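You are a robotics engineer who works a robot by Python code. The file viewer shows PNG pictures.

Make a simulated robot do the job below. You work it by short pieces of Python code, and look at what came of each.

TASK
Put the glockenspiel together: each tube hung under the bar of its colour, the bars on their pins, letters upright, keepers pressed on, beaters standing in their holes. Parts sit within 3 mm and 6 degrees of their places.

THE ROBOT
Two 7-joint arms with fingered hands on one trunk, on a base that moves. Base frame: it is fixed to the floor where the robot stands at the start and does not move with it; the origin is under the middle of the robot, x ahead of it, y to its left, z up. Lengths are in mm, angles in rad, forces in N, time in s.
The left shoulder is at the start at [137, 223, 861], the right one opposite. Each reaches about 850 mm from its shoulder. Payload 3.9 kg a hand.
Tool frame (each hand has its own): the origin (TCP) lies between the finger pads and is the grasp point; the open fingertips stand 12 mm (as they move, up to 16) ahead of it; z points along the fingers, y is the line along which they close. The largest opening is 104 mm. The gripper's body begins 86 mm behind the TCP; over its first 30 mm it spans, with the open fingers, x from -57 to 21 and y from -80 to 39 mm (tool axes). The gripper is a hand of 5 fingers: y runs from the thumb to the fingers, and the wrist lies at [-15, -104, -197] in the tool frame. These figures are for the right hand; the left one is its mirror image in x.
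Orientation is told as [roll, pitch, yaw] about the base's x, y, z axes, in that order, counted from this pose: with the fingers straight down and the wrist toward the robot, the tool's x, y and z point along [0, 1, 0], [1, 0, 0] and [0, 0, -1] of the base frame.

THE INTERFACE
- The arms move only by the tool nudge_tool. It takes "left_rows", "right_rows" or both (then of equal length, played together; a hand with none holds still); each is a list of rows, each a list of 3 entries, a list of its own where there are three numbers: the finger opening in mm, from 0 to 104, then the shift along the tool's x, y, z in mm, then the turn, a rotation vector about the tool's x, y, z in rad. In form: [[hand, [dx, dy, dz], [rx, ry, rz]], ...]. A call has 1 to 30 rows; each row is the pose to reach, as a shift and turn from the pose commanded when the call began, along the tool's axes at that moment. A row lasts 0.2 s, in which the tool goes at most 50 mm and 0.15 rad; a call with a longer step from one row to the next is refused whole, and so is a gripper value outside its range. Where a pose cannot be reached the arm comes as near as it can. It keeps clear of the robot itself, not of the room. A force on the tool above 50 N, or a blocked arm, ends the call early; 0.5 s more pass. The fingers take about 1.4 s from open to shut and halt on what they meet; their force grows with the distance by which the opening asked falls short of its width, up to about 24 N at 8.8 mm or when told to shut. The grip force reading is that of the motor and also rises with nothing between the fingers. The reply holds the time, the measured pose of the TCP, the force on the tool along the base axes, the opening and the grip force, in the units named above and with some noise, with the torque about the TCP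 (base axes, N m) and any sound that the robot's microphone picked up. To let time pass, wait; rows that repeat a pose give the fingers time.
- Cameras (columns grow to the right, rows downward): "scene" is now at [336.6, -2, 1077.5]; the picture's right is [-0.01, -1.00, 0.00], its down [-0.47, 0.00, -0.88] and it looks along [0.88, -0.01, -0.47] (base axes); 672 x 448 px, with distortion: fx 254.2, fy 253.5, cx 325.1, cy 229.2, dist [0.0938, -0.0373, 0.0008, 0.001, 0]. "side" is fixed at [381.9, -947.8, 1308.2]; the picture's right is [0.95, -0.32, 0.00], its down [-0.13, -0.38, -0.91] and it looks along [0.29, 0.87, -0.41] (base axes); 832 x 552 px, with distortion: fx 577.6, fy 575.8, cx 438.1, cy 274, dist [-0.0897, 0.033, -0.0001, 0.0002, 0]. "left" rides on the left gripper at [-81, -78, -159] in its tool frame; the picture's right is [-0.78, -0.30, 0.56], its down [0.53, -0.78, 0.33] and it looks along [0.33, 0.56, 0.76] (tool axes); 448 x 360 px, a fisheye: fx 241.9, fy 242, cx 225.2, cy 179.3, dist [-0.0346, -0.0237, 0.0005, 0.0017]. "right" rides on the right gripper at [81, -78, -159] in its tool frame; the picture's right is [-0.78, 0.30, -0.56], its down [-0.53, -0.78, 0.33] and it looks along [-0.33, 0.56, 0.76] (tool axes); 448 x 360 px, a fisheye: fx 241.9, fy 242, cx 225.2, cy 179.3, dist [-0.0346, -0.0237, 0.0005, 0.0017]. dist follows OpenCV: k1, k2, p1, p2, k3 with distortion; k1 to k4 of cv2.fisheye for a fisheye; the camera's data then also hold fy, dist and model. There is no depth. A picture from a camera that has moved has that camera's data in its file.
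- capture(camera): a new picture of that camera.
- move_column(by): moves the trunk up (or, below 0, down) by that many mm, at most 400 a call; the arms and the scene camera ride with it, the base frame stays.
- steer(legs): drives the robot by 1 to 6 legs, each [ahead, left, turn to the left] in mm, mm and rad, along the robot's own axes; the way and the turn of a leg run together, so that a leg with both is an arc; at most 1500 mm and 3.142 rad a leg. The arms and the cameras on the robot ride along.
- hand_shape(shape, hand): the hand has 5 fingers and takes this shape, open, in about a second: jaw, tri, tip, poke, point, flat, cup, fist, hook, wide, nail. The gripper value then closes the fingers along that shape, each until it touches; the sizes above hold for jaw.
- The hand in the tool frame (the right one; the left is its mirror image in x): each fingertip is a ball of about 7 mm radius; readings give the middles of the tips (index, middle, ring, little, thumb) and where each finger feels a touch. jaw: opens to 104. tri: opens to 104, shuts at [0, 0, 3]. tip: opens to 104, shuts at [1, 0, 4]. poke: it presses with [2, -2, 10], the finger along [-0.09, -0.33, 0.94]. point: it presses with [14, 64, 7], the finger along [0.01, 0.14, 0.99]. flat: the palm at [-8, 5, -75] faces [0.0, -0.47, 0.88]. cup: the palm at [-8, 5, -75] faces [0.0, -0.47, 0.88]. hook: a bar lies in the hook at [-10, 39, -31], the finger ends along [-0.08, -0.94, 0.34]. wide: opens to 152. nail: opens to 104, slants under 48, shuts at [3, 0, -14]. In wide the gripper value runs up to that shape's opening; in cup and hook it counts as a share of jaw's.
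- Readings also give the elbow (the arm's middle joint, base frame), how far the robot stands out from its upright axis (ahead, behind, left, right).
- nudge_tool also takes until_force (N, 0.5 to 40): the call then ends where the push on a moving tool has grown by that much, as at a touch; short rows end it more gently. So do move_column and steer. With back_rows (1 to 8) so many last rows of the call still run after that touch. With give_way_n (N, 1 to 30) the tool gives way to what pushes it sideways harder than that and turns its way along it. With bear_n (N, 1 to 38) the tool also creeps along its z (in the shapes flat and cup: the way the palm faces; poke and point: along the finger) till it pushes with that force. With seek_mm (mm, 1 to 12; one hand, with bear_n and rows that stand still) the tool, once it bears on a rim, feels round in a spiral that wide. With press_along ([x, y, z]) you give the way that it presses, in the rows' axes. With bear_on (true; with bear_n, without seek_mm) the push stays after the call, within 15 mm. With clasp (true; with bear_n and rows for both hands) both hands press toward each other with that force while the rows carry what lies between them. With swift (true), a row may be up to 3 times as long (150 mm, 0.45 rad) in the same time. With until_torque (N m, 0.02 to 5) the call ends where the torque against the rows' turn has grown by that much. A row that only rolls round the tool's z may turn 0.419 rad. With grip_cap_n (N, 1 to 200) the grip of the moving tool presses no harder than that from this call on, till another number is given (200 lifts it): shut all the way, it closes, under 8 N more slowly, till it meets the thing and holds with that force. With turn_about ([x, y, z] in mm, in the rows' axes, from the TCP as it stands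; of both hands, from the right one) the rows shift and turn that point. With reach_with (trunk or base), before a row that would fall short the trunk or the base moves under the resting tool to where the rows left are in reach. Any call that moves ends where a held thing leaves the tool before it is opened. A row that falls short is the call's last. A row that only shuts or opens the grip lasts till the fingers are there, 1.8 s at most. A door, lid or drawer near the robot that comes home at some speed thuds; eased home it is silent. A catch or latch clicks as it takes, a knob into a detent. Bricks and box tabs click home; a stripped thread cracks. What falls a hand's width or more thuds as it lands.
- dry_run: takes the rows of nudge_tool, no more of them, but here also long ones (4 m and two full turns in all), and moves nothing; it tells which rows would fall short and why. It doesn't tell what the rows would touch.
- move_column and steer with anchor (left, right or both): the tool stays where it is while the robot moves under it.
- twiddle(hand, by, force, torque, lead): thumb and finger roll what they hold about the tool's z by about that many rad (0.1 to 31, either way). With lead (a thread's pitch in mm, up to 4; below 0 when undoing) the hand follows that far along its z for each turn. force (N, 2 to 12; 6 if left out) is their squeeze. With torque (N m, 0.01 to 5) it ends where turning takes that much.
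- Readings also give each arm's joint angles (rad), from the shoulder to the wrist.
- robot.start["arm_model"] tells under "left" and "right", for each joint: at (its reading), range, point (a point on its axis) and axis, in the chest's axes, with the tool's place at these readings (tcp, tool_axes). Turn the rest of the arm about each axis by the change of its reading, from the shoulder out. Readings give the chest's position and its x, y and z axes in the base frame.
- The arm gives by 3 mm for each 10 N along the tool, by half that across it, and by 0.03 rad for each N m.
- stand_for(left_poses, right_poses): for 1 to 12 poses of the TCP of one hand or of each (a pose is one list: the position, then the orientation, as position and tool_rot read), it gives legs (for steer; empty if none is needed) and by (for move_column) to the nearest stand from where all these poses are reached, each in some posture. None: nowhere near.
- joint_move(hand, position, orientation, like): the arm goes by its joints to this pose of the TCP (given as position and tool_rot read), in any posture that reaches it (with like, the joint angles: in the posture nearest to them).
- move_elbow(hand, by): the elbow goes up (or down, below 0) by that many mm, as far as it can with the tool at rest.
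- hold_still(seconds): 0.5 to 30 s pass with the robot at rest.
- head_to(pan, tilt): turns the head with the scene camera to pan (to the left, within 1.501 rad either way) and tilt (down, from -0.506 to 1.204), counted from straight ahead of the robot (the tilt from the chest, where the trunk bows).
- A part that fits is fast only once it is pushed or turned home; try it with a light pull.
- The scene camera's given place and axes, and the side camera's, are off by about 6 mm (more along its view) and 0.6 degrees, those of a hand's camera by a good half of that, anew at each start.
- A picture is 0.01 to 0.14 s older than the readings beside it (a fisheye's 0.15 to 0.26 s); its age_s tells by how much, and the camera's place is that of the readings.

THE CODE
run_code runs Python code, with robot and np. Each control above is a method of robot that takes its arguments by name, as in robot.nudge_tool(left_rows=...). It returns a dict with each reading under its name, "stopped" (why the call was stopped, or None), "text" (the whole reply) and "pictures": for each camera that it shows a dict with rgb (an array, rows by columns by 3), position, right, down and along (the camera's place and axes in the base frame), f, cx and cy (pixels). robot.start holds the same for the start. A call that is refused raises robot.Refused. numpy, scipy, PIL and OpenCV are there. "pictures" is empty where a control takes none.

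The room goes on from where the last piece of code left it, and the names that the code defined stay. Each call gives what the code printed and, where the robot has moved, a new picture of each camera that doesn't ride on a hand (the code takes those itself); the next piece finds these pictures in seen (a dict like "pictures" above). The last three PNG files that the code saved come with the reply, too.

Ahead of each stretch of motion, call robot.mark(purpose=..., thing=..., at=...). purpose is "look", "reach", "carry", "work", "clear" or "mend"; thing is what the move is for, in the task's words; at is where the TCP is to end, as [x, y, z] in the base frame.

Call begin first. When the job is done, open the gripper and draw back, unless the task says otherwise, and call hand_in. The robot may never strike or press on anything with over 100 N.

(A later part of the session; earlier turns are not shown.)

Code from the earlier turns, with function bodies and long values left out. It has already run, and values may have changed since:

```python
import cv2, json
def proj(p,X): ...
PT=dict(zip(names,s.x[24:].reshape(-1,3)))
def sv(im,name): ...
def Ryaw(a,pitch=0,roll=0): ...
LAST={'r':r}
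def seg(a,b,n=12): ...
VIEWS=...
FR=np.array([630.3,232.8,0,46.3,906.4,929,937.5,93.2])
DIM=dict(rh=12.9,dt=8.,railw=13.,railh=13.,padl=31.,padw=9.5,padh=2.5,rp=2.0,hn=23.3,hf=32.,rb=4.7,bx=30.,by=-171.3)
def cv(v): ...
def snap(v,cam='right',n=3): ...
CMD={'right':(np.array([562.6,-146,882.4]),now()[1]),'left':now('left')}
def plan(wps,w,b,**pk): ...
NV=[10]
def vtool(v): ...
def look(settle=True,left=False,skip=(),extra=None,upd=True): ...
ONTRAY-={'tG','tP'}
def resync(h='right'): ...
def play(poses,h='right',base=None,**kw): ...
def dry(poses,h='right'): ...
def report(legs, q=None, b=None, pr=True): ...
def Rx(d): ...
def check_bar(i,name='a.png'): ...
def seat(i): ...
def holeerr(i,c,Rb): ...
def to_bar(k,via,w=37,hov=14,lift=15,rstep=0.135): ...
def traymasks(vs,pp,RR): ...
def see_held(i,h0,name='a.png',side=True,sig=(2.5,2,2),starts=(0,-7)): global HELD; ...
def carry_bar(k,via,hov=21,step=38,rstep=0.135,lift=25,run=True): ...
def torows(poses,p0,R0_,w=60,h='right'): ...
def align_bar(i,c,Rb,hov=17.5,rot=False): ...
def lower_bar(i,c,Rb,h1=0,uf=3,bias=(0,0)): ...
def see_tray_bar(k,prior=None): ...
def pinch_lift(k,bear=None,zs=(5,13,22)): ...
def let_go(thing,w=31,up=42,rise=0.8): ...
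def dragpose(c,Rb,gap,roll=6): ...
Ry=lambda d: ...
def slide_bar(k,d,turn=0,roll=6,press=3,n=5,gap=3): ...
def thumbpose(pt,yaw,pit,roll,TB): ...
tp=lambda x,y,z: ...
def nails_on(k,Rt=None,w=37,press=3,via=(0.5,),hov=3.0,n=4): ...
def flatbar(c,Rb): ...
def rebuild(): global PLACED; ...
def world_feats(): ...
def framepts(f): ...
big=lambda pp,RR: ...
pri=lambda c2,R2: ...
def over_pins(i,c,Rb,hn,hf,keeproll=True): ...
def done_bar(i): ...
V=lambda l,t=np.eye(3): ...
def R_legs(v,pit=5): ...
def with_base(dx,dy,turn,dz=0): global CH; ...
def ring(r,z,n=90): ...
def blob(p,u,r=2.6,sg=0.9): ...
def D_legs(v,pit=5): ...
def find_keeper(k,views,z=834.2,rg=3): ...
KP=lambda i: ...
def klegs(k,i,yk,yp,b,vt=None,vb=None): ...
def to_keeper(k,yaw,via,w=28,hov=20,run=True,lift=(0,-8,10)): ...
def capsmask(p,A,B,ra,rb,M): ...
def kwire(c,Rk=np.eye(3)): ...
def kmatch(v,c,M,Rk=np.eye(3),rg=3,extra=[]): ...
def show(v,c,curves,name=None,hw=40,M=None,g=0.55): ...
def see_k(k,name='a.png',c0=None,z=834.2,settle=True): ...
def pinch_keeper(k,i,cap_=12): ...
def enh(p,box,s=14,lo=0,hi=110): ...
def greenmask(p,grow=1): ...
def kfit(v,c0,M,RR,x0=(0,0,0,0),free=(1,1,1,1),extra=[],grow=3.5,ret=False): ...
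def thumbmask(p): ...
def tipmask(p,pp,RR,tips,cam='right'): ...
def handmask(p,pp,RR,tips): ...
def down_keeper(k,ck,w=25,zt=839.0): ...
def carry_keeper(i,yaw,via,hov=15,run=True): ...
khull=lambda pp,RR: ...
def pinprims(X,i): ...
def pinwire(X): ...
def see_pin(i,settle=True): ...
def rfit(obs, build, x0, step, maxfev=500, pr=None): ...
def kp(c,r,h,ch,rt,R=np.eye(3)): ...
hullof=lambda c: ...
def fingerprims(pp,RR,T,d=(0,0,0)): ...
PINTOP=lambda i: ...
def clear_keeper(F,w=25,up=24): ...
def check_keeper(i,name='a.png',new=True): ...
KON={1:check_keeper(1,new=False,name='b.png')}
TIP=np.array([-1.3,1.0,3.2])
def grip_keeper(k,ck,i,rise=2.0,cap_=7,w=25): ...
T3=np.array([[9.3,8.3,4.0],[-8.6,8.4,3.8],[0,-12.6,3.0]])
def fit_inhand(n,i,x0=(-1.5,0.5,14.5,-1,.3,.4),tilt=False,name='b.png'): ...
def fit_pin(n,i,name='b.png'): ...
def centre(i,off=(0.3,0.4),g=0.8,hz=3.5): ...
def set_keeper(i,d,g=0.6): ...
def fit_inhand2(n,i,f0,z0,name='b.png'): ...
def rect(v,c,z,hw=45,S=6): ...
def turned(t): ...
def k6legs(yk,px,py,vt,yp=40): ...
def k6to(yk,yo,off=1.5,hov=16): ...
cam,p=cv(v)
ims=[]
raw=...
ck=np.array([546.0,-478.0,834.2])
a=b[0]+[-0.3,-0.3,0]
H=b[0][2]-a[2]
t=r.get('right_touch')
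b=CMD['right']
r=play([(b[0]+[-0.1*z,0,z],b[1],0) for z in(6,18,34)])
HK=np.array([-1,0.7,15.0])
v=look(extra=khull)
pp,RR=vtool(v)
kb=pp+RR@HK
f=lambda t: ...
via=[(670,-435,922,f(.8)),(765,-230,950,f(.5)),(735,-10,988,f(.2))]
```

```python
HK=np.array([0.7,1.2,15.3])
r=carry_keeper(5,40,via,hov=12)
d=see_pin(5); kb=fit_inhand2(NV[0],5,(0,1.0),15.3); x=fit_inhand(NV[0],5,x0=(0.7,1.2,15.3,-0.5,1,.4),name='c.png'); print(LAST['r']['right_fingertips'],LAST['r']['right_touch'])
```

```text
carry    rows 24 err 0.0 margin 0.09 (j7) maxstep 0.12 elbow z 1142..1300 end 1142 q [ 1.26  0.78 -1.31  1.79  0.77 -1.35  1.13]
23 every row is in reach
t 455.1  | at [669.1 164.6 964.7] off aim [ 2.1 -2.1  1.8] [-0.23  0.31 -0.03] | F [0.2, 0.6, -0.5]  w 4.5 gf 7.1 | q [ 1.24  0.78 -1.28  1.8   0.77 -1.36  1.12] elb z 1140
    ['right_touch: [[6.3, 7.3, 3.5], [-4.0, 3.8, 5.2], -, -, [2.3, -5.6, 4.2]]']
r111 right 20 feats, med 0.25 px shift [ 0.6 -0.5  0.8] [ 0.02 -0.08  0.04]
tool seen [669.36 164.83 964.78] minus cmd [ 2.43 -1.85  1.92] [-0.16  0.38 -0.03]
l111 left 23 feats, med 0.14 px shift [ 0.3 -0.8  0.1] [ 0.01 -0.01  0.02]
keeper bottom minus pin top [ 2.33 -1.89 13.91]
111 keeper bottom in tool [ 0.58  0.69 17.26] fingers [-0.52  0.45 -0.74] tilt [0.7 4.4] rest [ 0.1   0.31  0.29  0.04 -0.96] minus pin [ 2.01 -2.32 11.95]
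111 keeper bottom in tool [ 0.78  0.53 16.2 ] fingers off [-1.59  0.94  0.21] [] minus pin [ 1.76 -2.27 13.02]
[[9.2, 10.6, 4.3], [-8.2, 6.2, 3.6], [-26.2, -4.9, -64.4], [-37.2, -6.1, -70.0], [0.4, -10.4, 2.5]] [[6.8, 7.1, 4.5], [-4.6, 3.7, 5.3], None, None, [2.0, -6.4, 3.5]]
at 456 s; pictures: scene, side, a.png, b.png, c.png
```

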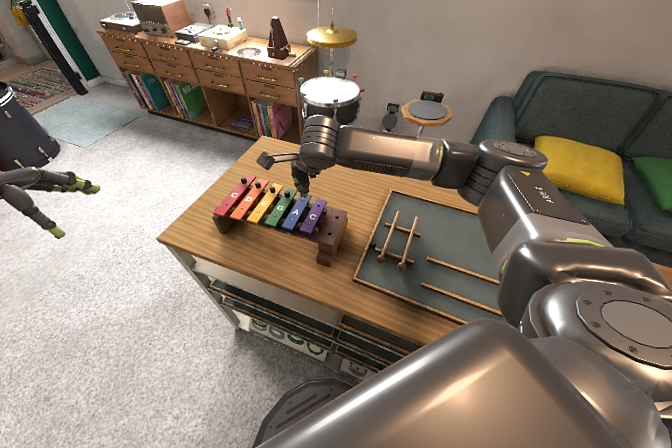

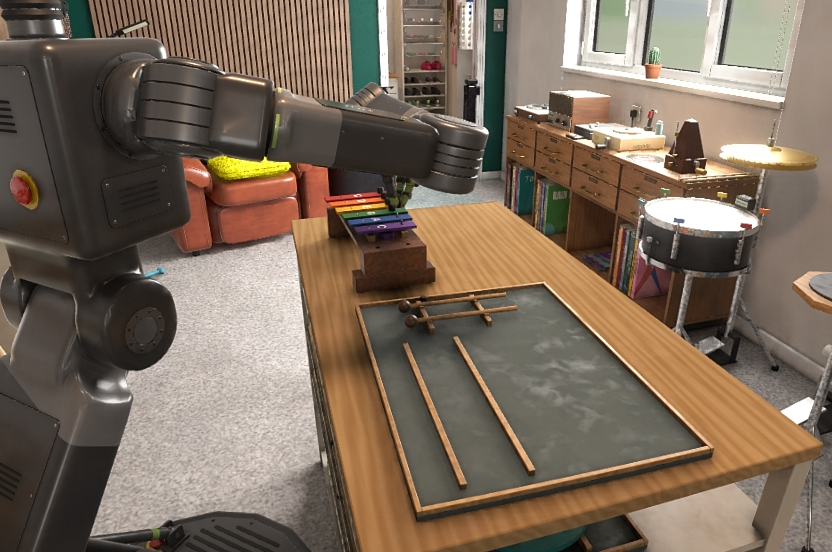

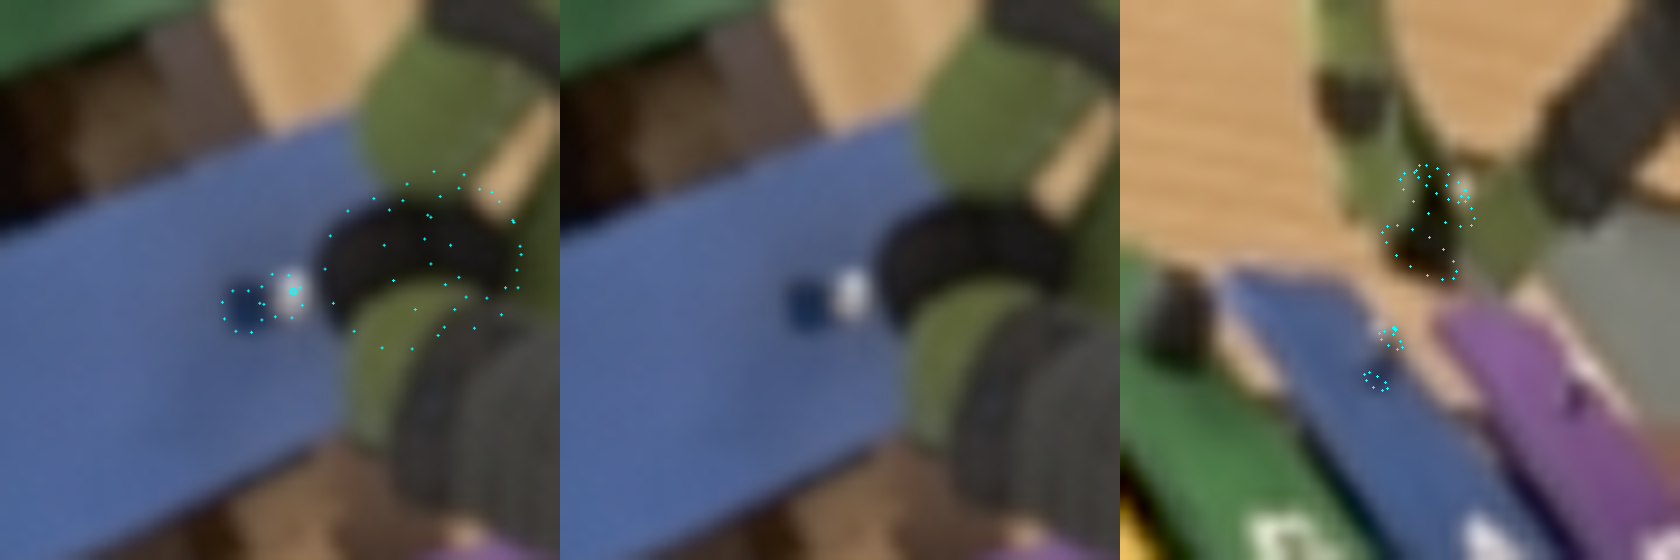

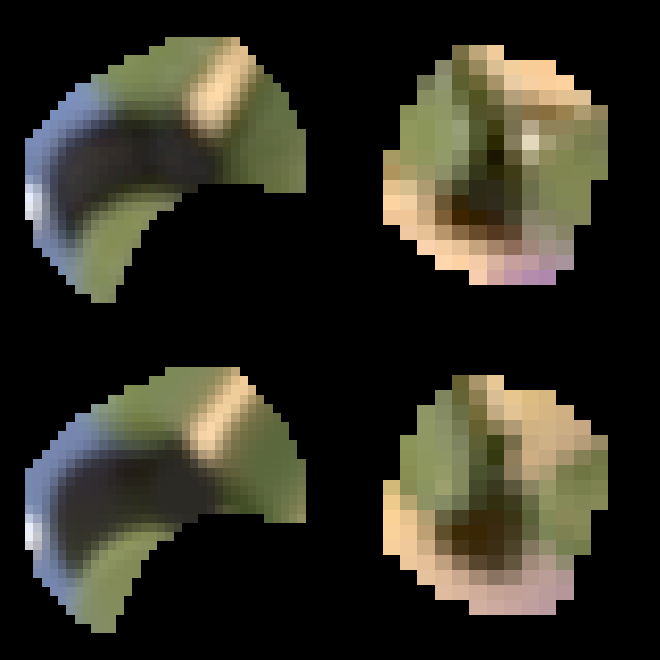

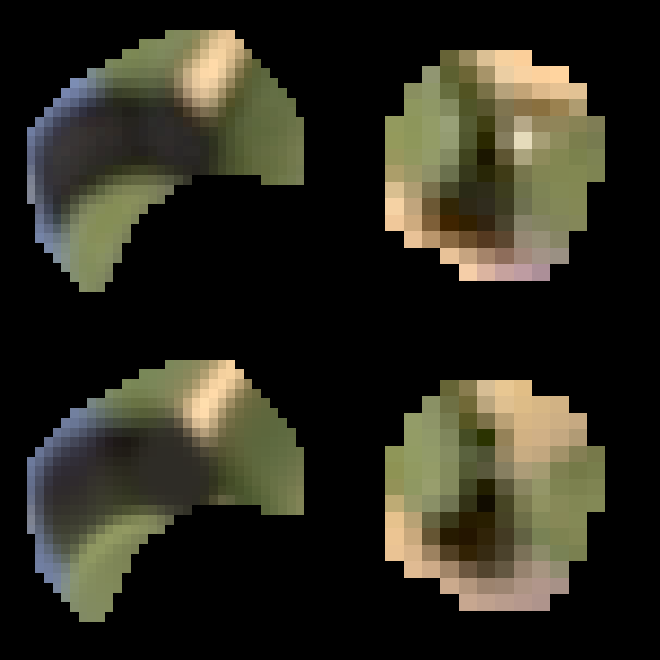

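```python
HK=np.array([0.85,0.75,16.2])
d=centre(5,off=(0.1,0.2),g=0.75); print(d)
```

```text
off [ 1.79 -2.27 13.01]
t 456.4  | at [667.8 166.4 954.6] off aim [-0.3 -0.1 -0.6] [-0.05 -0.14 -0.08] | F [0.2, 0.1, -0.6]  w 4.5 gf 6.8 | q [ 1.23  0.78 -1.31  1.79  0.76 -1.34  1.13] elb z 1138
    ['right_touch: [[6.1, 7.2, 3.3], [-4.2, 4.8, 4.6], -, -, [2.4, -6.0, 3.3]]']
r112 right 20 feats, med 0.20 px shift [ 0.2 -1.4 -0.4] [ 0.1  -0.02  0.22]
tool seen [667.04 166.05 954.52] minus cmd [-0.97 -0.48 -0.75] [ 0.23 -0.18 -0.06]
l112 left 22 feats, med 0.17 px shift [ 0.3 -0.7  0.3] [-0.01 -0.01  0.04]
keeper bottom minus pin top [-0.38 -0.79  2.75]
[-0.48 -0.99  2.75]
at 457 s; pictures: scene, side, a.png
```

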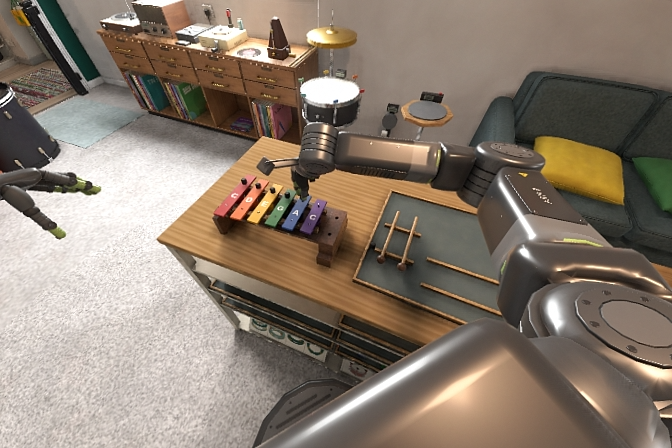

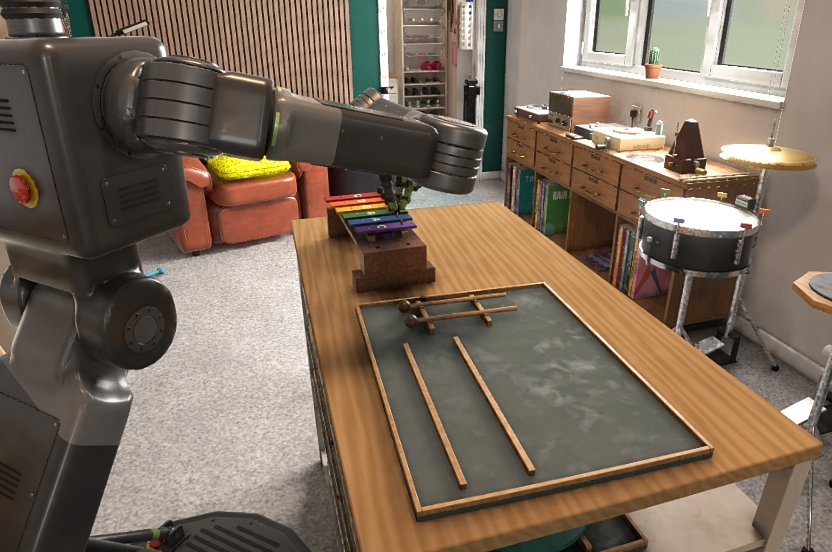

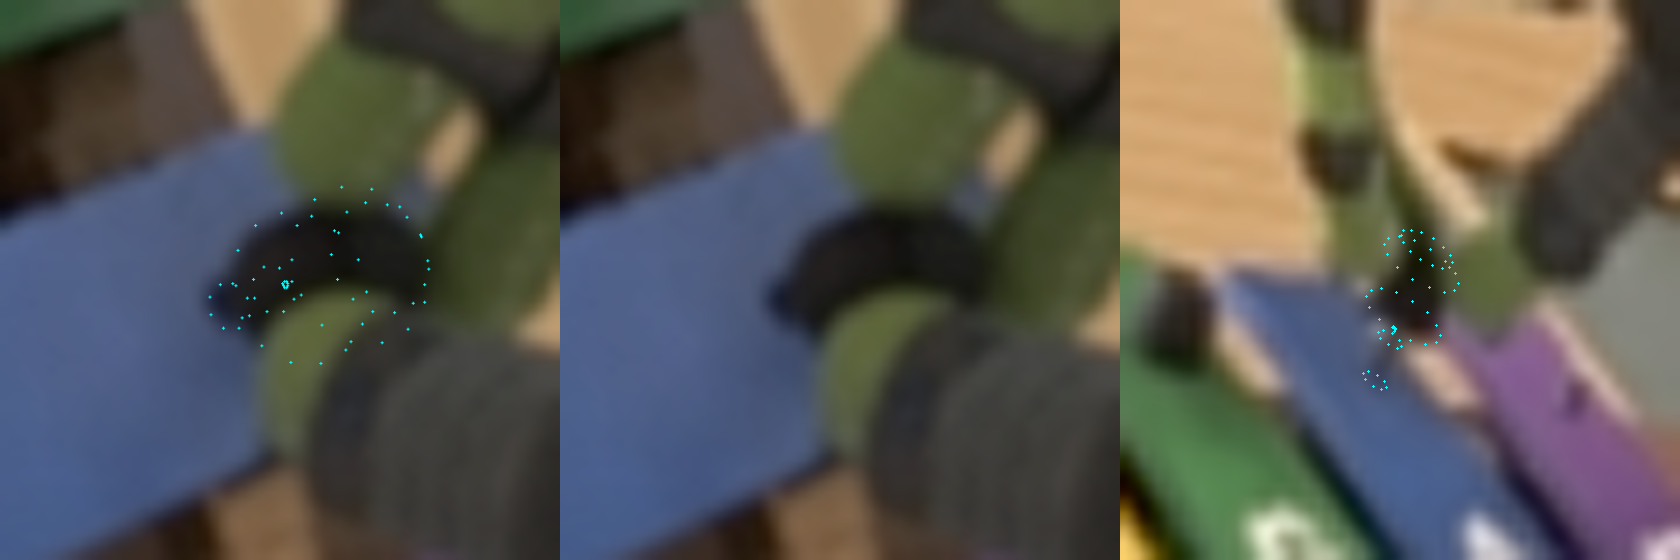

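```python
r,ok=set_keeper(5,d,g=0.75); print(ok)
```

```text
t 458.1 STOP stopped in row 4 (right hand): the force on the tool changed by as much as was asked; the commanded pose now l | at [667.9 167.7 950.7] off aim [0.5 0.9 9.9] [-0.41 -0.04  0.  ] | F [0.4, -1.2, -0.9]  w 4.4 gf 6.9 | q [ 1.23  0.78 -1.31  1.79  0.75 -1.34  1.14] elb z 1139
    ['right_touch: [[5.7, 6.8, 4.3], [-3.8, 2.5, 7.8], -, -, [2.3, -6.2, 4.2]]']
depth -1.1
r113 right 17 feats, med 0.23 px shift [-0.3 -1.5  0.1] [ 0.22 -0.21  0.23]
tool seen [667.09 167.81 950.09] minus cmd [-0.84  0.08 -0.6 ] [0.38 0.1  0.02]
l113 left 21 feats, med 0.15 px shift [ 0.2 -0.5  0.2] [-0.    0.02  0.01]
keeper bottom minus pin top [-0.35  0.97 -1.68]
False
at 459 s; pictures: scene, side, a.png
```

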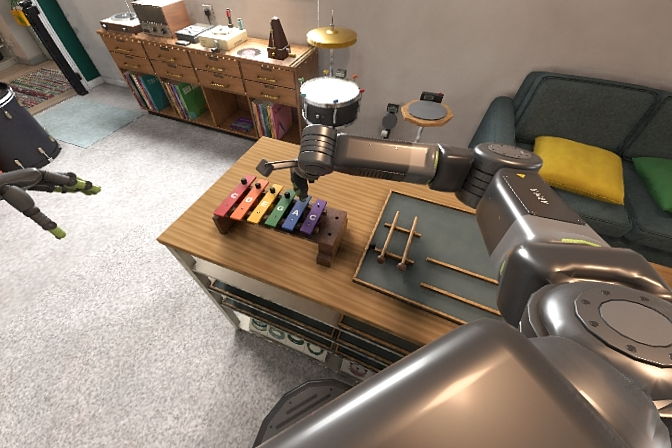

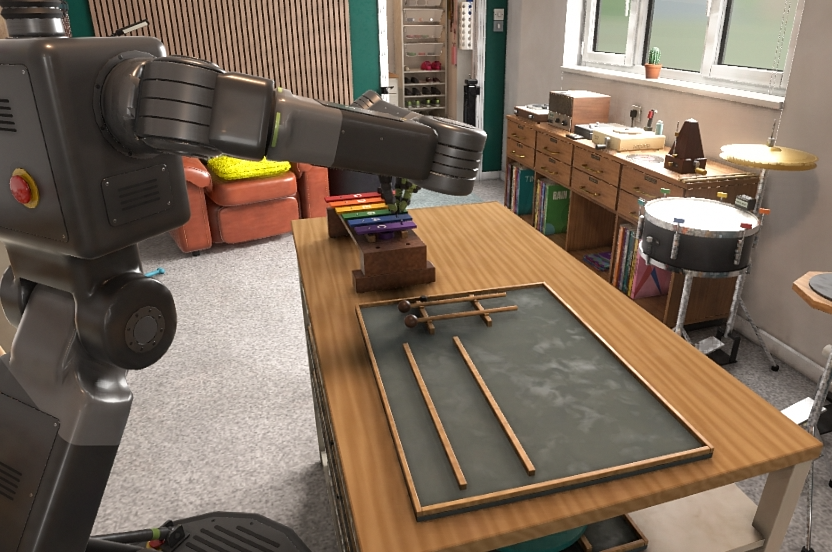

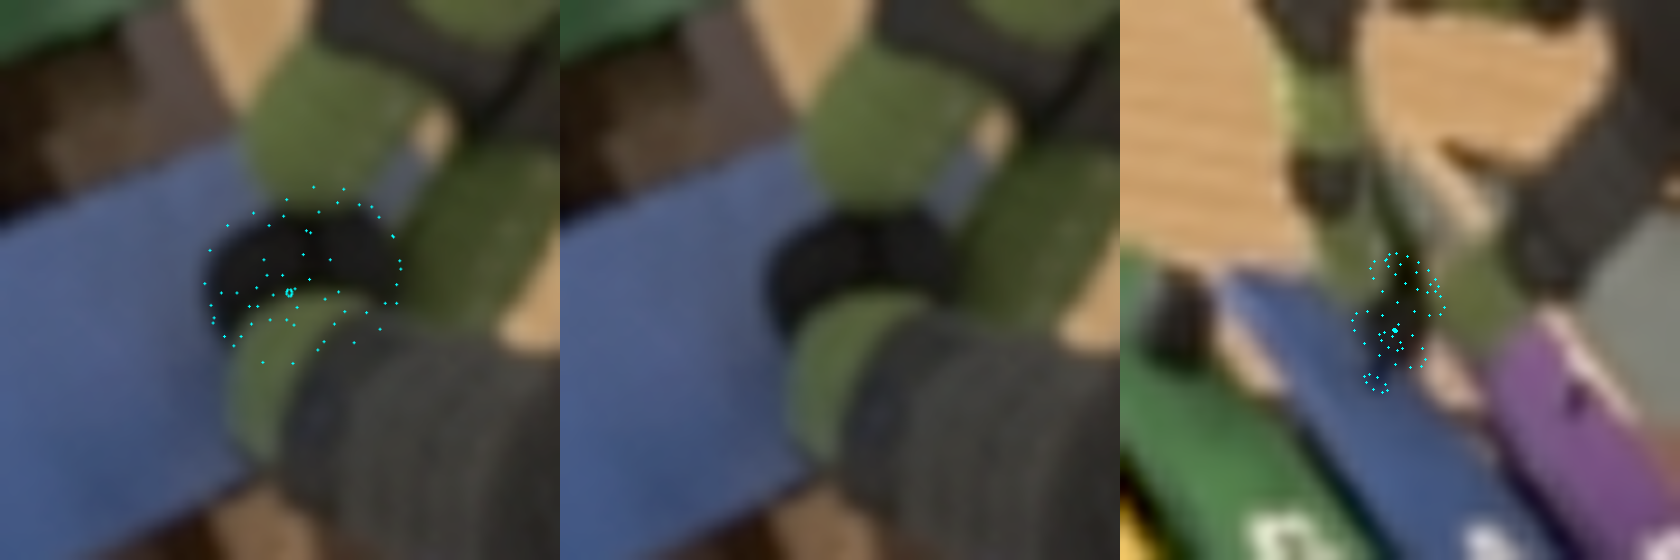

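```python
x=fit_inhand(NV[0],5,x0=(0.85,0.75,16.2,-1.5,1,.4),tilt=True,name='c.png'); print(LAST['r']['right_touch'],LAST['r']['right_mean force'])
x=fit_inhand(NV[0]-1,5,x0=(0.85,0.75,16.2,-1.5,1,.4),tilt=True,name='b.png')
```

```text
113 keeper bottom in tool [ 0.34 -0.02 16.45] fingers off [-1.1   1.38  0.61] [ 1.68 -1.  ] minus pin [-0.61  0.09 -1.92]
[[6.3, 6.7, 3.4], [-4.9, 2.8, 8.3], None, None, [1.7, -6.1, 4.0]] [0.53, -1.32, -1.19]
112 keeper bottom in tool [ 0.68  0.18 16.28] fingers off [-1.11  1.06  0.13] [1.2  0.56] minus pin [-0.7  -1.28  2.68]
at 459 s; pictures: c.png, b.png
```

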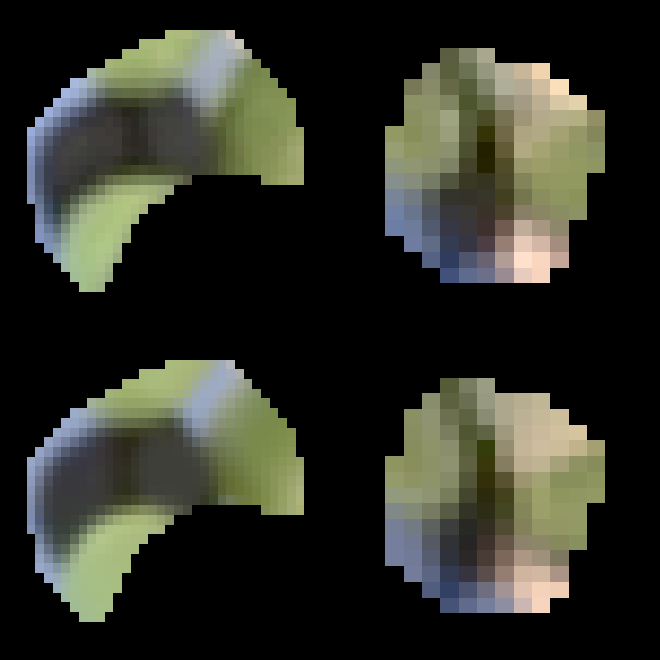

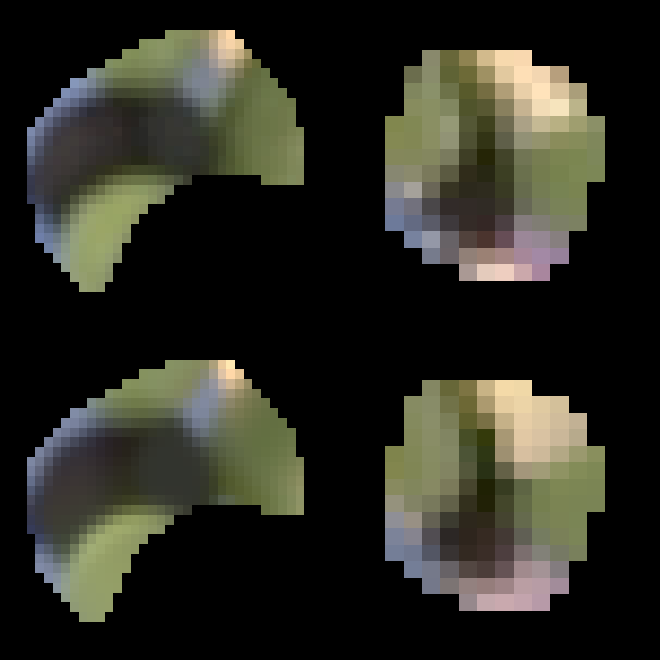

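```python
b=CMD['right']; s=np.array([0.4,-0.8,0])
r=play([(b[0]+s*t+[0,0,-z],b[1],0) for t,z in((1,0.5),(1,2.5),(1,5),(1,7.5),(1,9.5))],until_force=5)
print('depth',r['right_position'][2]-16.3-935.6)
```

```text
t 459.9  | at [667.  167.4 942. ] off aim [-0.5  0.4  1.4] [-0.27  0.    0.14] | F [-0.4, -0.3, 2.2]  w 5.2 gf 7.1 | q [ 1.21  0.78 -1.31  1.78  0.73 -1.32  1.14] elb z 1134
    ['right_touch: [[5.8, 7.4, 4.9], [-4.2, 3.9, 6.1], -, -, [0.9, -5.9, 3.1]]']
depth -9.600000000000023
at 460 s; pictures: scene, side
```

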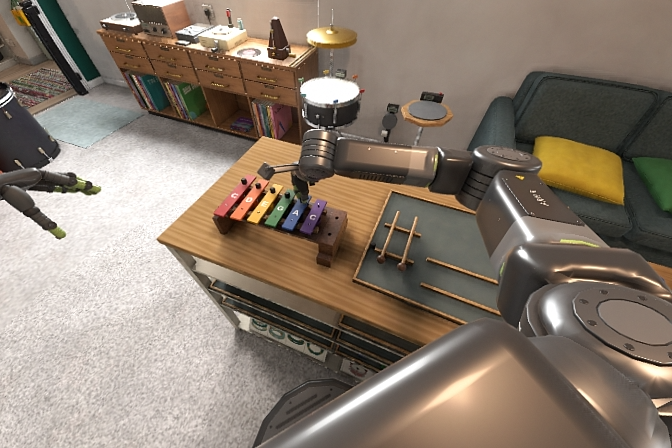

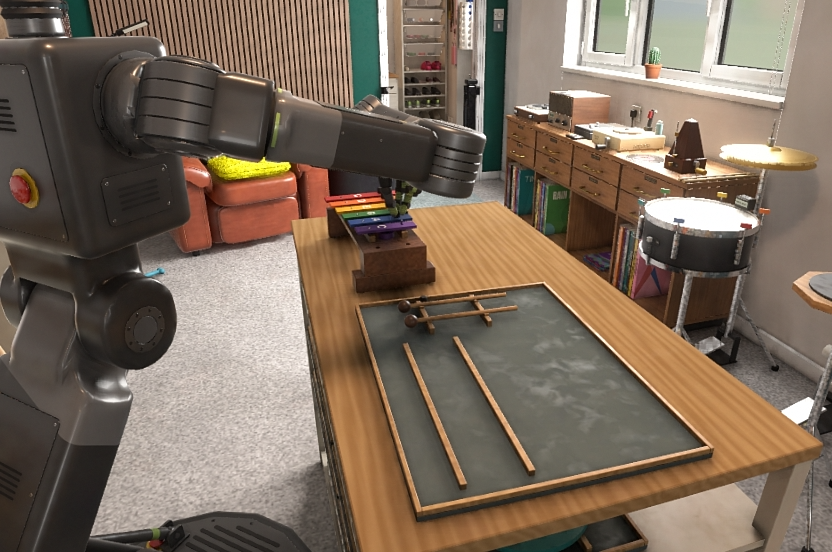

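```python
resync(); b=CMD['right']; robot.mark(purpose='work',thing='keeper',at=(b[0]-[0,0,1]).round(1).tolist())
r=play([(b[0],b[1],0)]*4,bear_n=7)
if 'snap' in r['text']:
    r=clear_keeper(4.5,w=22,up=24); KON[5]=check_keeper(5)
```

```text
t 460.9  | at [666.2 167.6 941.8] off aim [-0.8  0.1 -0.1] [ 0.27 -0.29 -0.05] | F [0.3, -0.1, 6.9] [0.14, -0.25, 5.24] w 5.3 gf 6.8 | q [ 1.2   0.78 -1.31  1.78  0.73 -1.32  1.14] elb z 1130
    ['right_touch: [[6.2, 6.3, 4.0], [-4.1, 4.2, 7.2], -, -, [0.1, -5.4, 3.0]]', 'heard: snap']
t 462.2  | at [666.6 168.8 965.9] off aim [ 0.4  1.2 -3.8] [-0.24  0.27  0.06] | F [0.0, -0.1, -0.7]  w 21.4 gf 0.0 | q [ 1.24  0.77 -1.28  1.8   0.77 -1.37  1.12] elb z 1141
r114 right 21 feats, med 0.33 px shift [ 0.6 -1.3 -0.5] [ 0.06 -0.02  0.27]
tool seen [666.38 168.27 965.44] minus cmd [-0.22 -0.52 -0.45] [ 0.24  0.   -0.19]
l114 left 22 feats, med 0.14 px shift [ 0.3 -1.   0.1] [ 0.   -0.03  0.03]
l114 [-0.32  0.17] 0.08
at 463 s; pictures: scene, side, a.png
```

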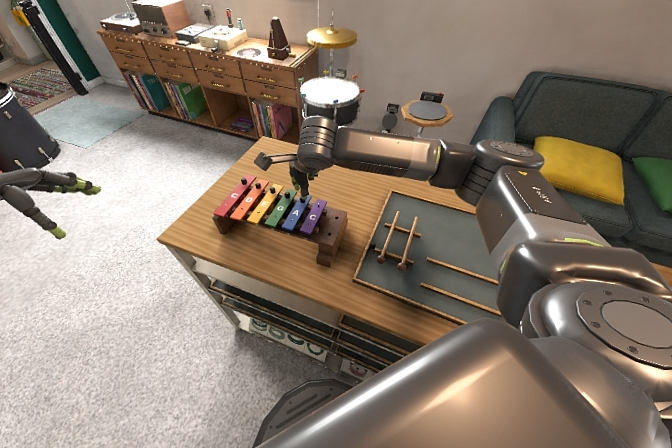

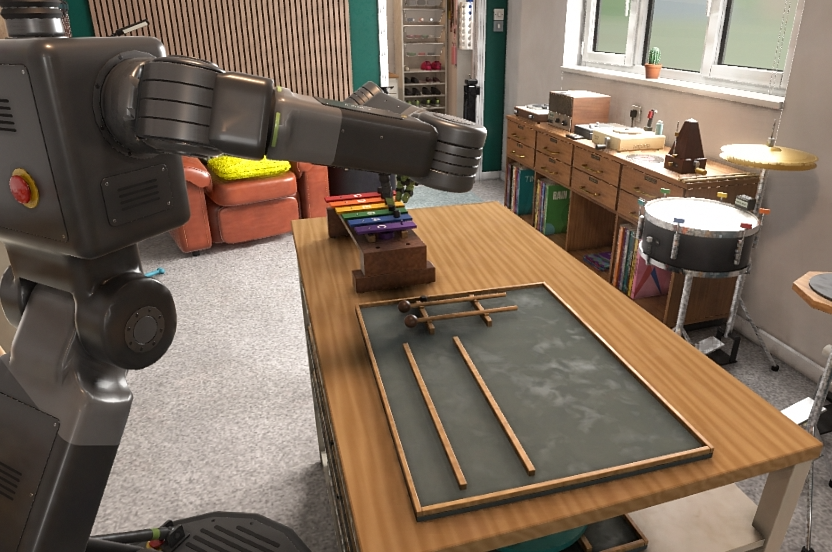

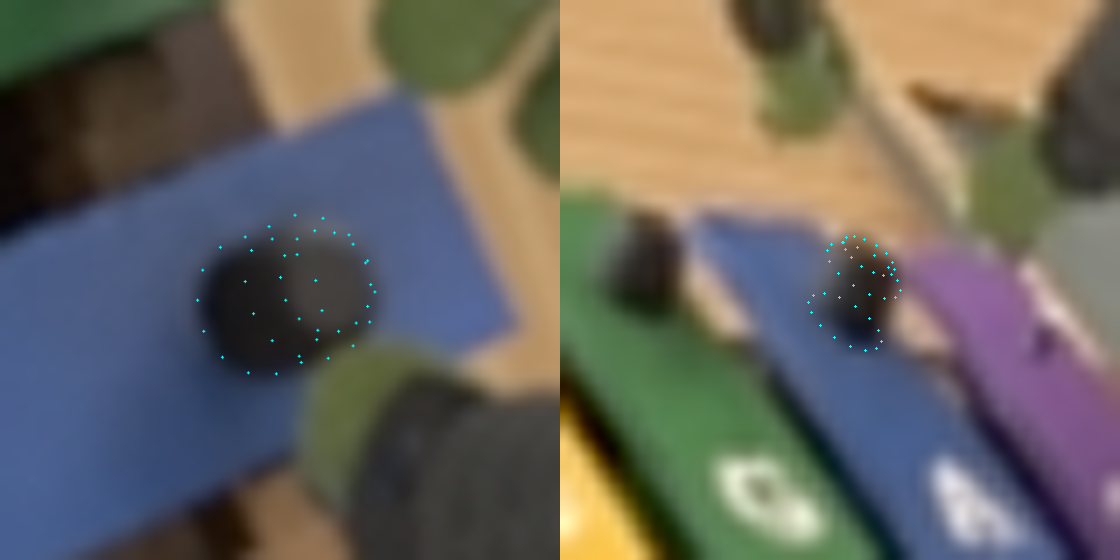

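```python
c2=PT['k2']; L=[]
for v in VIEWS:
    try: cam,p=cv(v)
    except Exception: continue
    u=proj(p,c2)[0]; dist=np.linalg.norm(np.array(p['position'])-c2); dv=(c2-np.array(p['position']))/dist
    if v[0] in 'r' and 10<u[0]<438 and 10<u[1]<350 and dv@np.array(p['along'])>0.3 and dist<330: L.append((round(dist),v,u.round(0).tolist(),np.round(p['position']).tolist()))
L.sort(); 
for l in L[:30]: print(l)
```

```text
(287, 'r76', [221.0, 80.0], [526.0, -243.0, 998.0])
(288, 'r77', [221.0, 82.0], [525.0, -243.0, 998.0])
(294, 'r80', [236.0, 88.0], [505.0, -239.0, 997.0])
(303, 'r3', [254.0, 208.0], [458.0, -115.0, 1053.0])
(303, 'r75', [217.0, 90.0], [519.0, -245.0, 1017.0])
(306, 'r79', [226.0, 94.0], [506.0, -242.0, 1015.0])
(309, 'r78', [206.0, 97.0], [524.0, -243.0, 1033.0])
(314, 'r81', [218.0, 105.0], [508.0, -238.0, 1034.0])
(324, 'r4', [266.0, 169.0], [466.0, -205.0, 1042.0])
at 463 s; pictures: none, as the robot has not moved
```

```python
def rect2(v,c,z,hw=60,S=5,g=0.75):
    cam,p=cv(v); xs=np.arange(-hw*S,hw*S)/S; X,Y=np.meshgrid(xs,xs); P=np.stack([c[0]-Y,c[1]-X,np.full_like(X,z)],-1).reshape(-1,3); u=proj(p,P).reshape(len(xs),len(xs),2).astype(np.float32)
    im=cv2.remap(np.ascontiguousarray(p['rgb']),u[...,0],u[...,1],cv2.INTER_CUBIC); im=(255*(im/255.)**g).astype(np.uint8)
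    for t in range(-hw+10,hw,10):
        k=int((hw+t)*S)
        for t2 in range(-hw+10,hw,10): cv2.circle(im,(k,int((hw+t2)*S)),1,(0,255,255),-1)
        cv2.putText(im,'%d'%(c[1]-t),(k-14,12),0,0.38,(255,0,0),1); cv2.putText(im,'%d'%(c[0]-t),(0,k+4),0,0.38,(255,0,0),1)
    cv2.putText(im,v+' z%g'%z,(40,im.shape[0]-8),0,0.5,(255,255,0),1); return im
sv(np.hstack([rect2(v,[660,-70],836) for v in('r76','r3')]),'a.png')
snap('s200','scene'); snap('d200','side')
sv(np.hstack([show('r76',c2+[0,-15,0],[],hw=45,g=0.75),show('d200',c2+[0,-15,0],[],hw=35,g=0.75),show('s200',c2+[0,-15,0],[],hw=25,g=0.75)]),'b.png')
```

```text
at 463 s; pictures: a.png, b.png
```

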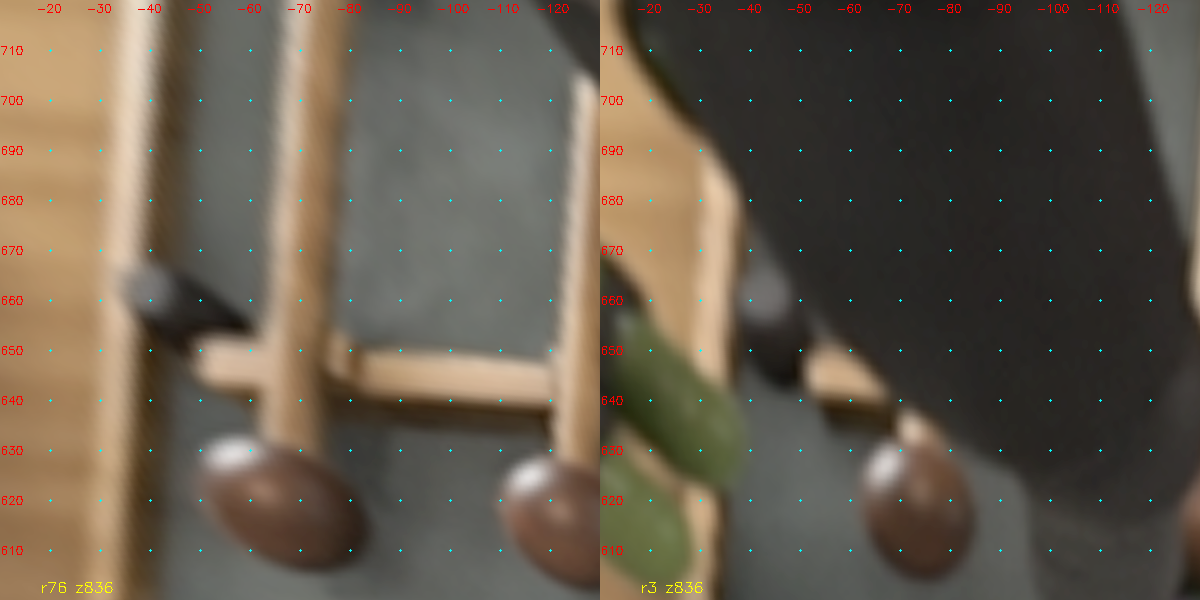

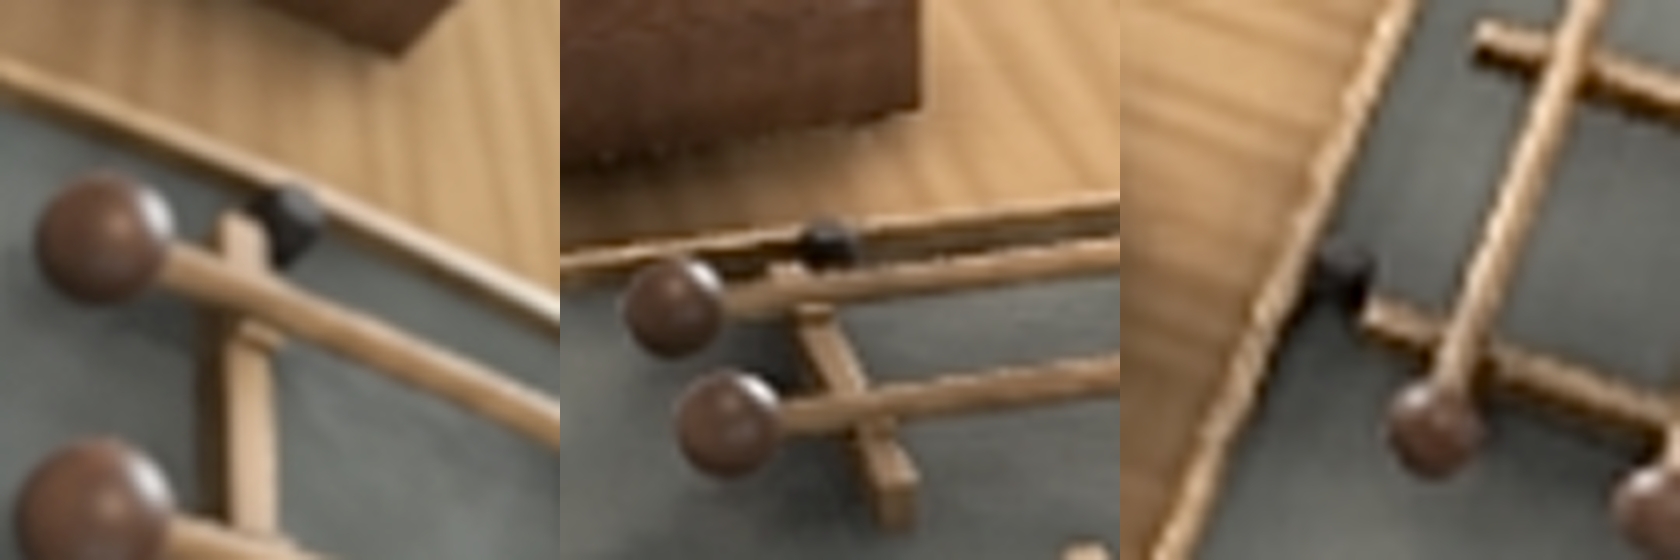

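```python
r=LAST['r']; CH=(np.array(r['chest position']),np.array(r['chest axes']).T); b=CMD['right']; print(T3, FR, DIM)
def k2to(yk,off=1.7,hov=19):
    Rg=Ryaw(yk); a=c2+[-0.1,-off,1.7+hov]-Rg@TIP
    return [(b[0]+[0,-8,10],b[1])]+V([(675,60,978,22),(668,-40,935,yk+8)])+[(a+[0,0,25],Rg),(a,Rg)],a,Rg
for yk in(-15,):
    wps,a,Rg=k2to(yk); t=PINTOP(6)
    for yp in (0,15,30,40):
        print(yp); report([('to',wps),('down',[(a-[0,0,15],Rg)]),('carry',[(a+[0,0,30],Rg)]+V([(668,-40,945,yk+5),(672,60,985,(yk+yp)/2)])+[(t+[0,-10,40],Ryaw(yp)),(t+[0,0,28],Ryaw(yp))]),('set',[(t+[0,0,5],Ryaw(yp))])])
    ps=plan(wps,20,b,blend=25,rstep=0.135); print(len(ps),dry(ps))
```

```text
[[  9.3   8.3   4. ]
 [ -8.6   8.4   3.8]
 [  0.  -12.6   3. ]] [ 630.42  238.61    0.01   47.04  902.25   15.42 -172.53   93.9 ] {'rh': 13.339018442838928, 'dt': 8.519890803790268, 'railw': 12.10492123556649, 'railh': np.float64(13.323191892011186), 'padl': 33.37707103867497, 'padw': 9.730457725710341, 'padh': 2.09303627598322, 'rp': 2.444091935757085, 'hn': 25.37218251776758, 'hf': 32.71568792592684, 'rb': 4.677021438434566, 'bx': 30.0, 'by': np.float64(-172.52947692731976)}
0
  to       rows 11 err 0.0 margin 0.22 (j6) maxstep 0.14 elbow z 1113..1153 end 1113 q [ 0.9   1.08 -1.35  2.12  0.55 -1.75  2.12]
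  down     rows  1 err 0.0 margin 0.28 (j6) maxstep 0.00 elbow z 1108..1108 end 1108 q [ 0.88  1.06 -1.37  2.1   0.52 -1.72  2.13]
  carry    rows  9 err 0.0 margin 0.06 (j6) maxstep 0.11 elbow z 1112..1145 end 1131 q [ 1.22  0.7  -1.29  1.83  0.68 -1.85  1.76]
  set      rows  1 err 0.0 margin 0.20 (j6) maxstep 0.00 elbow z 1122..1122 end 1122 q [ 1.19  0.7  -1.31  1.82  0.65 -1.81  1.78]
15
  to       rows 11 err 0.0 margin 0.22 (j6) maxstep 0.14 elbow z 1113..1153 end 1113 q [ 0.9   1.08 -1.35  2.12  0.55 -1.75  2.12]
  down     rows  1 err 0.0 margin 0.28 (j6) maxstep 0.00 elbow z 1108..1108 end 1108 q [ 0.88  1.06 -1.37  2.1   0.52 -1.72  2.13]
  carry    rows 10 err 0.0 margin 0.14 (j6) maxstep 0.09 elbow z 1112..1146 end 1136 q [ 1.22  0.79 -1.29  1.9   0.68 -1.67  1.55]
  set      rows  1 err 0.0 margin 0.37 (j6) maxstep 0.00 elbow z 1126..1126 end 1126 q [ 1.18  0.78 -1.31  1.89  0.64 -1.63  1.56]
30
  to       rows 11 err 0.0 margin 0.22 (j6) maxstep 0.14 elbow z 1113..1153 end 1113 q [ 0.9   1.08 -1.35  2.12  0.55 -1.75  2.12]
  down     rows  1 err 0.0 margin 0.28 (j6) maxstep 0.00 elbow z 1108..1108 end 1108 q [ 0.88  1.06 -1.37  2.1   0.52 -1.72  2.13]
  carry    rows 11 err 0.0 margin 0.18 (j6) maxstep 0.11 elbow z 1112..1148 end 1140 q [ 1.21  0.87 -1.28  1.94  0.72 -1.48  1.31]
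  set      rows  1 err 0.0 margin 0.57 (j6) maxstep 0.00 elbow z 1131..1131 end 1131 q [ 1.17  0.87 -1.3   1.92  0.68 -1.44  1.33]
40
  to       rows 11 err 0.0 margin 0.22 (j6) maxstep 0.14 elbow z 1113..1153 end 1113 q [ 0.9   1.08 -1.35  2.12  0.55 -1.75  2.12]
  down     rows  1 err 0.0 margin 0.28 (j6) maxstep 0.00 elbow z 1108..1108 end 1108 q [ 0.88  1.06 -1.37  2.1   0.52 -1.72  2.13]
  carry    rows 12 err 0.0 margin 0.18 (j6) maxstep 0.12 elbow z 1112..1151 end 1144 q [ 1.2   0.92 -1.27  1.94  0.77 -1.35  1.14]
  set      rows  1 err 0.0 margin 0.59 (j4) maxstep 0.00 elbow z 1135..1135 end 1135 q [ 1.16  0.91 -1.3   1.93  0.73 -1.31  1.16]
11 every row is in reach
at 463 s; pictures: scene, side
```

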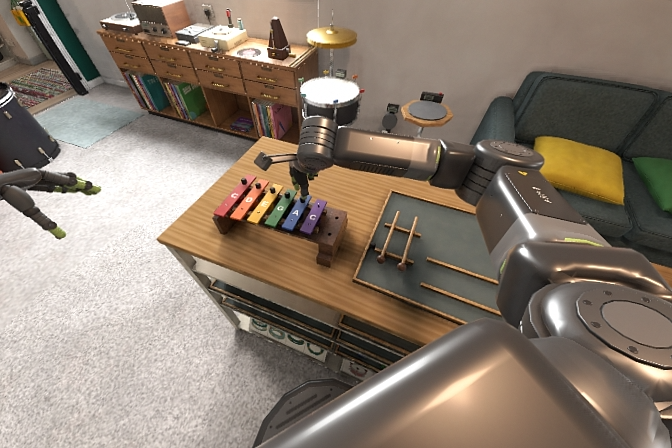

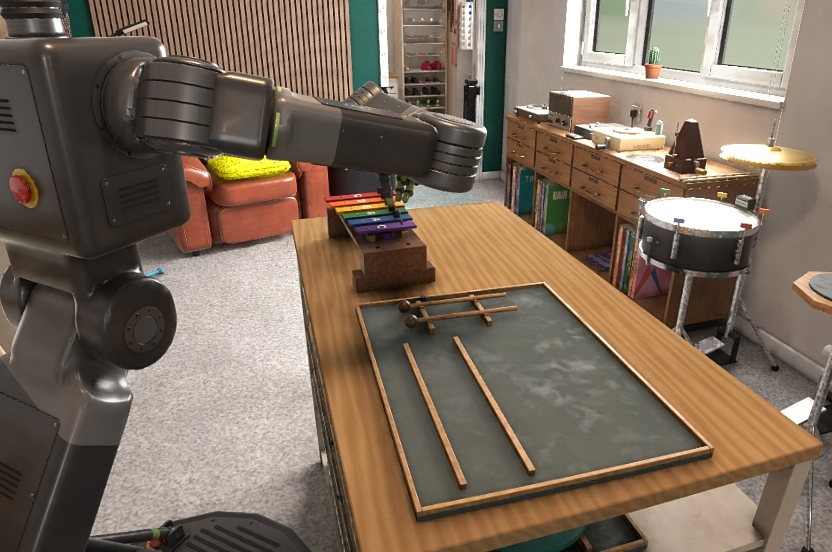

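```python
robot.mark(purpose='reach',thing='keeper',at=(a-[0,0,14]).round(1).tolist()); r=play(ps)
ck=see_k('k2'); v=LAST['v']
sv(np.hstack([rect2(v,[660,-60],z,hw=50,S=6) for z in(834.5,839.4)]),'b.png'); print(LAST['r']['right_fingertips'], cv(v)[1]['position'])
```

```text
t 465.5  | at [655.5 -47.3 859.1] off aim [-0.6 -0.   1. ] [-0.22 -0.03  0.28] | F [0.6, 0.0, -0.3]  w 19.6 gf 0.1 | q [ 0.92  1.08 -1.36  2.13  0.56 -1.77  2.12] elb z 1112
r115 right 1 feats, med 0.01 px shift [1.  0.9 1.3] [ 0.01 -0.01  0.01]
tool seen [656.23 -46.56 859.96] minus cmd [0.14 0.7  1.86] [-0.2  -0.03  0.33]
keeper [660.2 -50.9 834.2] cost 0.080 in tool [-3.09  4.88 25.78]
[[7.9, 17.6, 3.5], [-8.4, 16.8, 3.8], [-25.7, -6.6, -54.8], [-36.0, -7.9, -61.2], [0.3, -17.4, 4.1]] [ 596.04   51.96 1018.08]
at 466 s; pictures: scene, side, a.png, b.png
```

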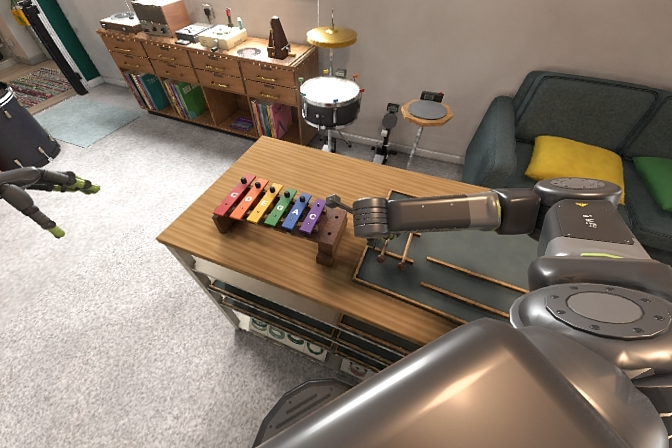

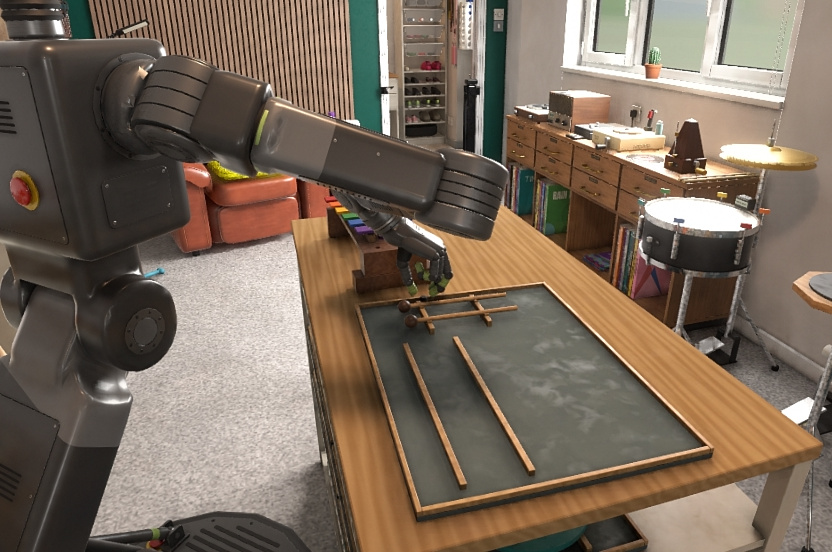

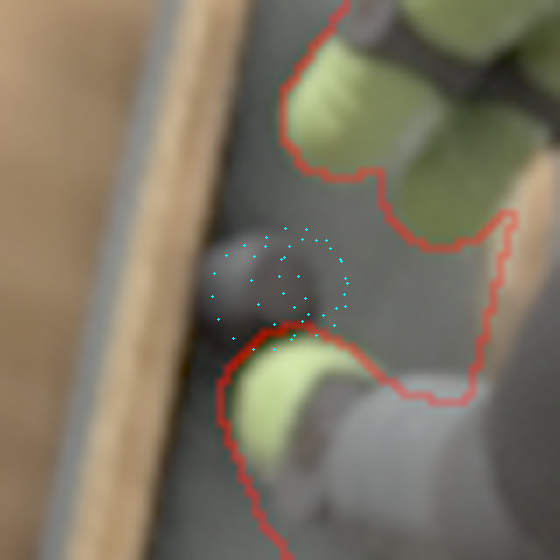

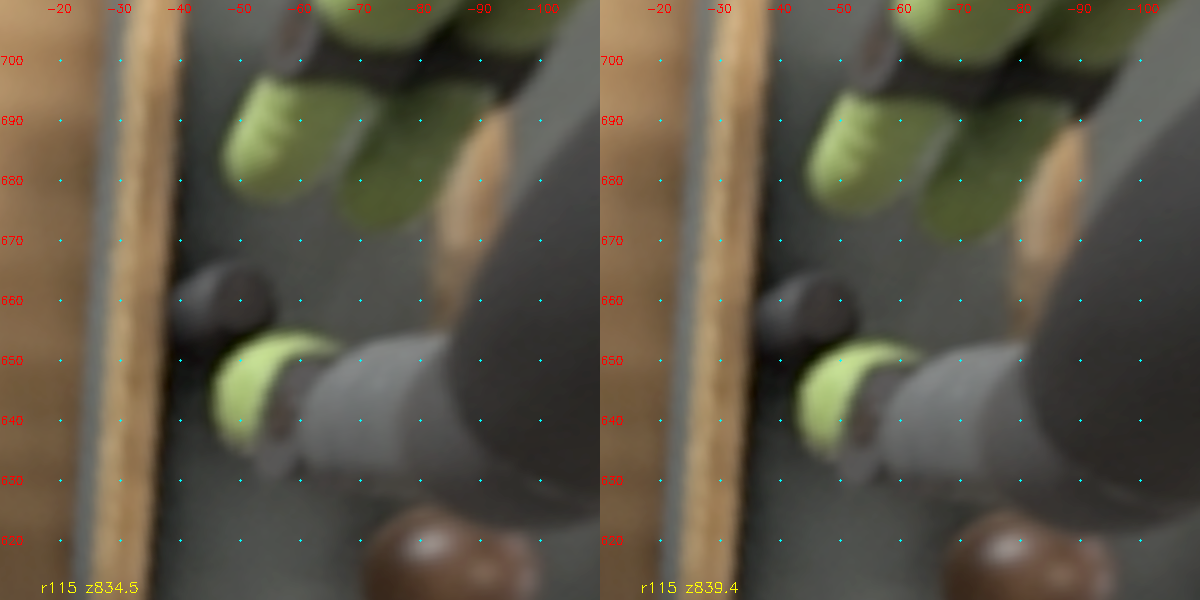

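```python
v='r115'; cam,p=cv(v); pp,RR=vtool(v)
def encrop(v,c,curves,hw=20,S=14,span=90):
    cam,p=cv(v); u=proj(p,c)[0]; x0,y0=int(u[0])-hw,int(u[1])-hw
    im=cv2.resize(p['rgb'][y0:y0+2*hw,x0:x0+2*hw].astype(np.float32),None,fx=S,fy=S,interpolation=cv2.INTER_CUBIC); lo=np.percentile(im,1); im=np.clip((im-lo)/span*255,0,255).astype(np.uint8).copy()
    for cu in curves:
        for q in proj(p,cu): cv2.circle(im,(int((q[0]-x0+.5)*S),int((q[1]-y0+.5)*S)),2,(255,0,0),-1)
    return im
c=np.array([658.0,-46.2,834.2]); rim=lambda:[seg([620,-35.0,835.2],[700,-40.2,835.2])]
sv(np.hstack([encrop(v,c,kwire(c)+rim()),encrop(v,c,[]),encrop('r76',c,kwire(c)+rim(),hw=14,S=20,span=140)]),'a.png'); print('in tool',(RR.T@(c-pp)).round(2))
```

```text
in tool [ 0.88  1.59 25.76]
at 466 s; pictures: a.png
```

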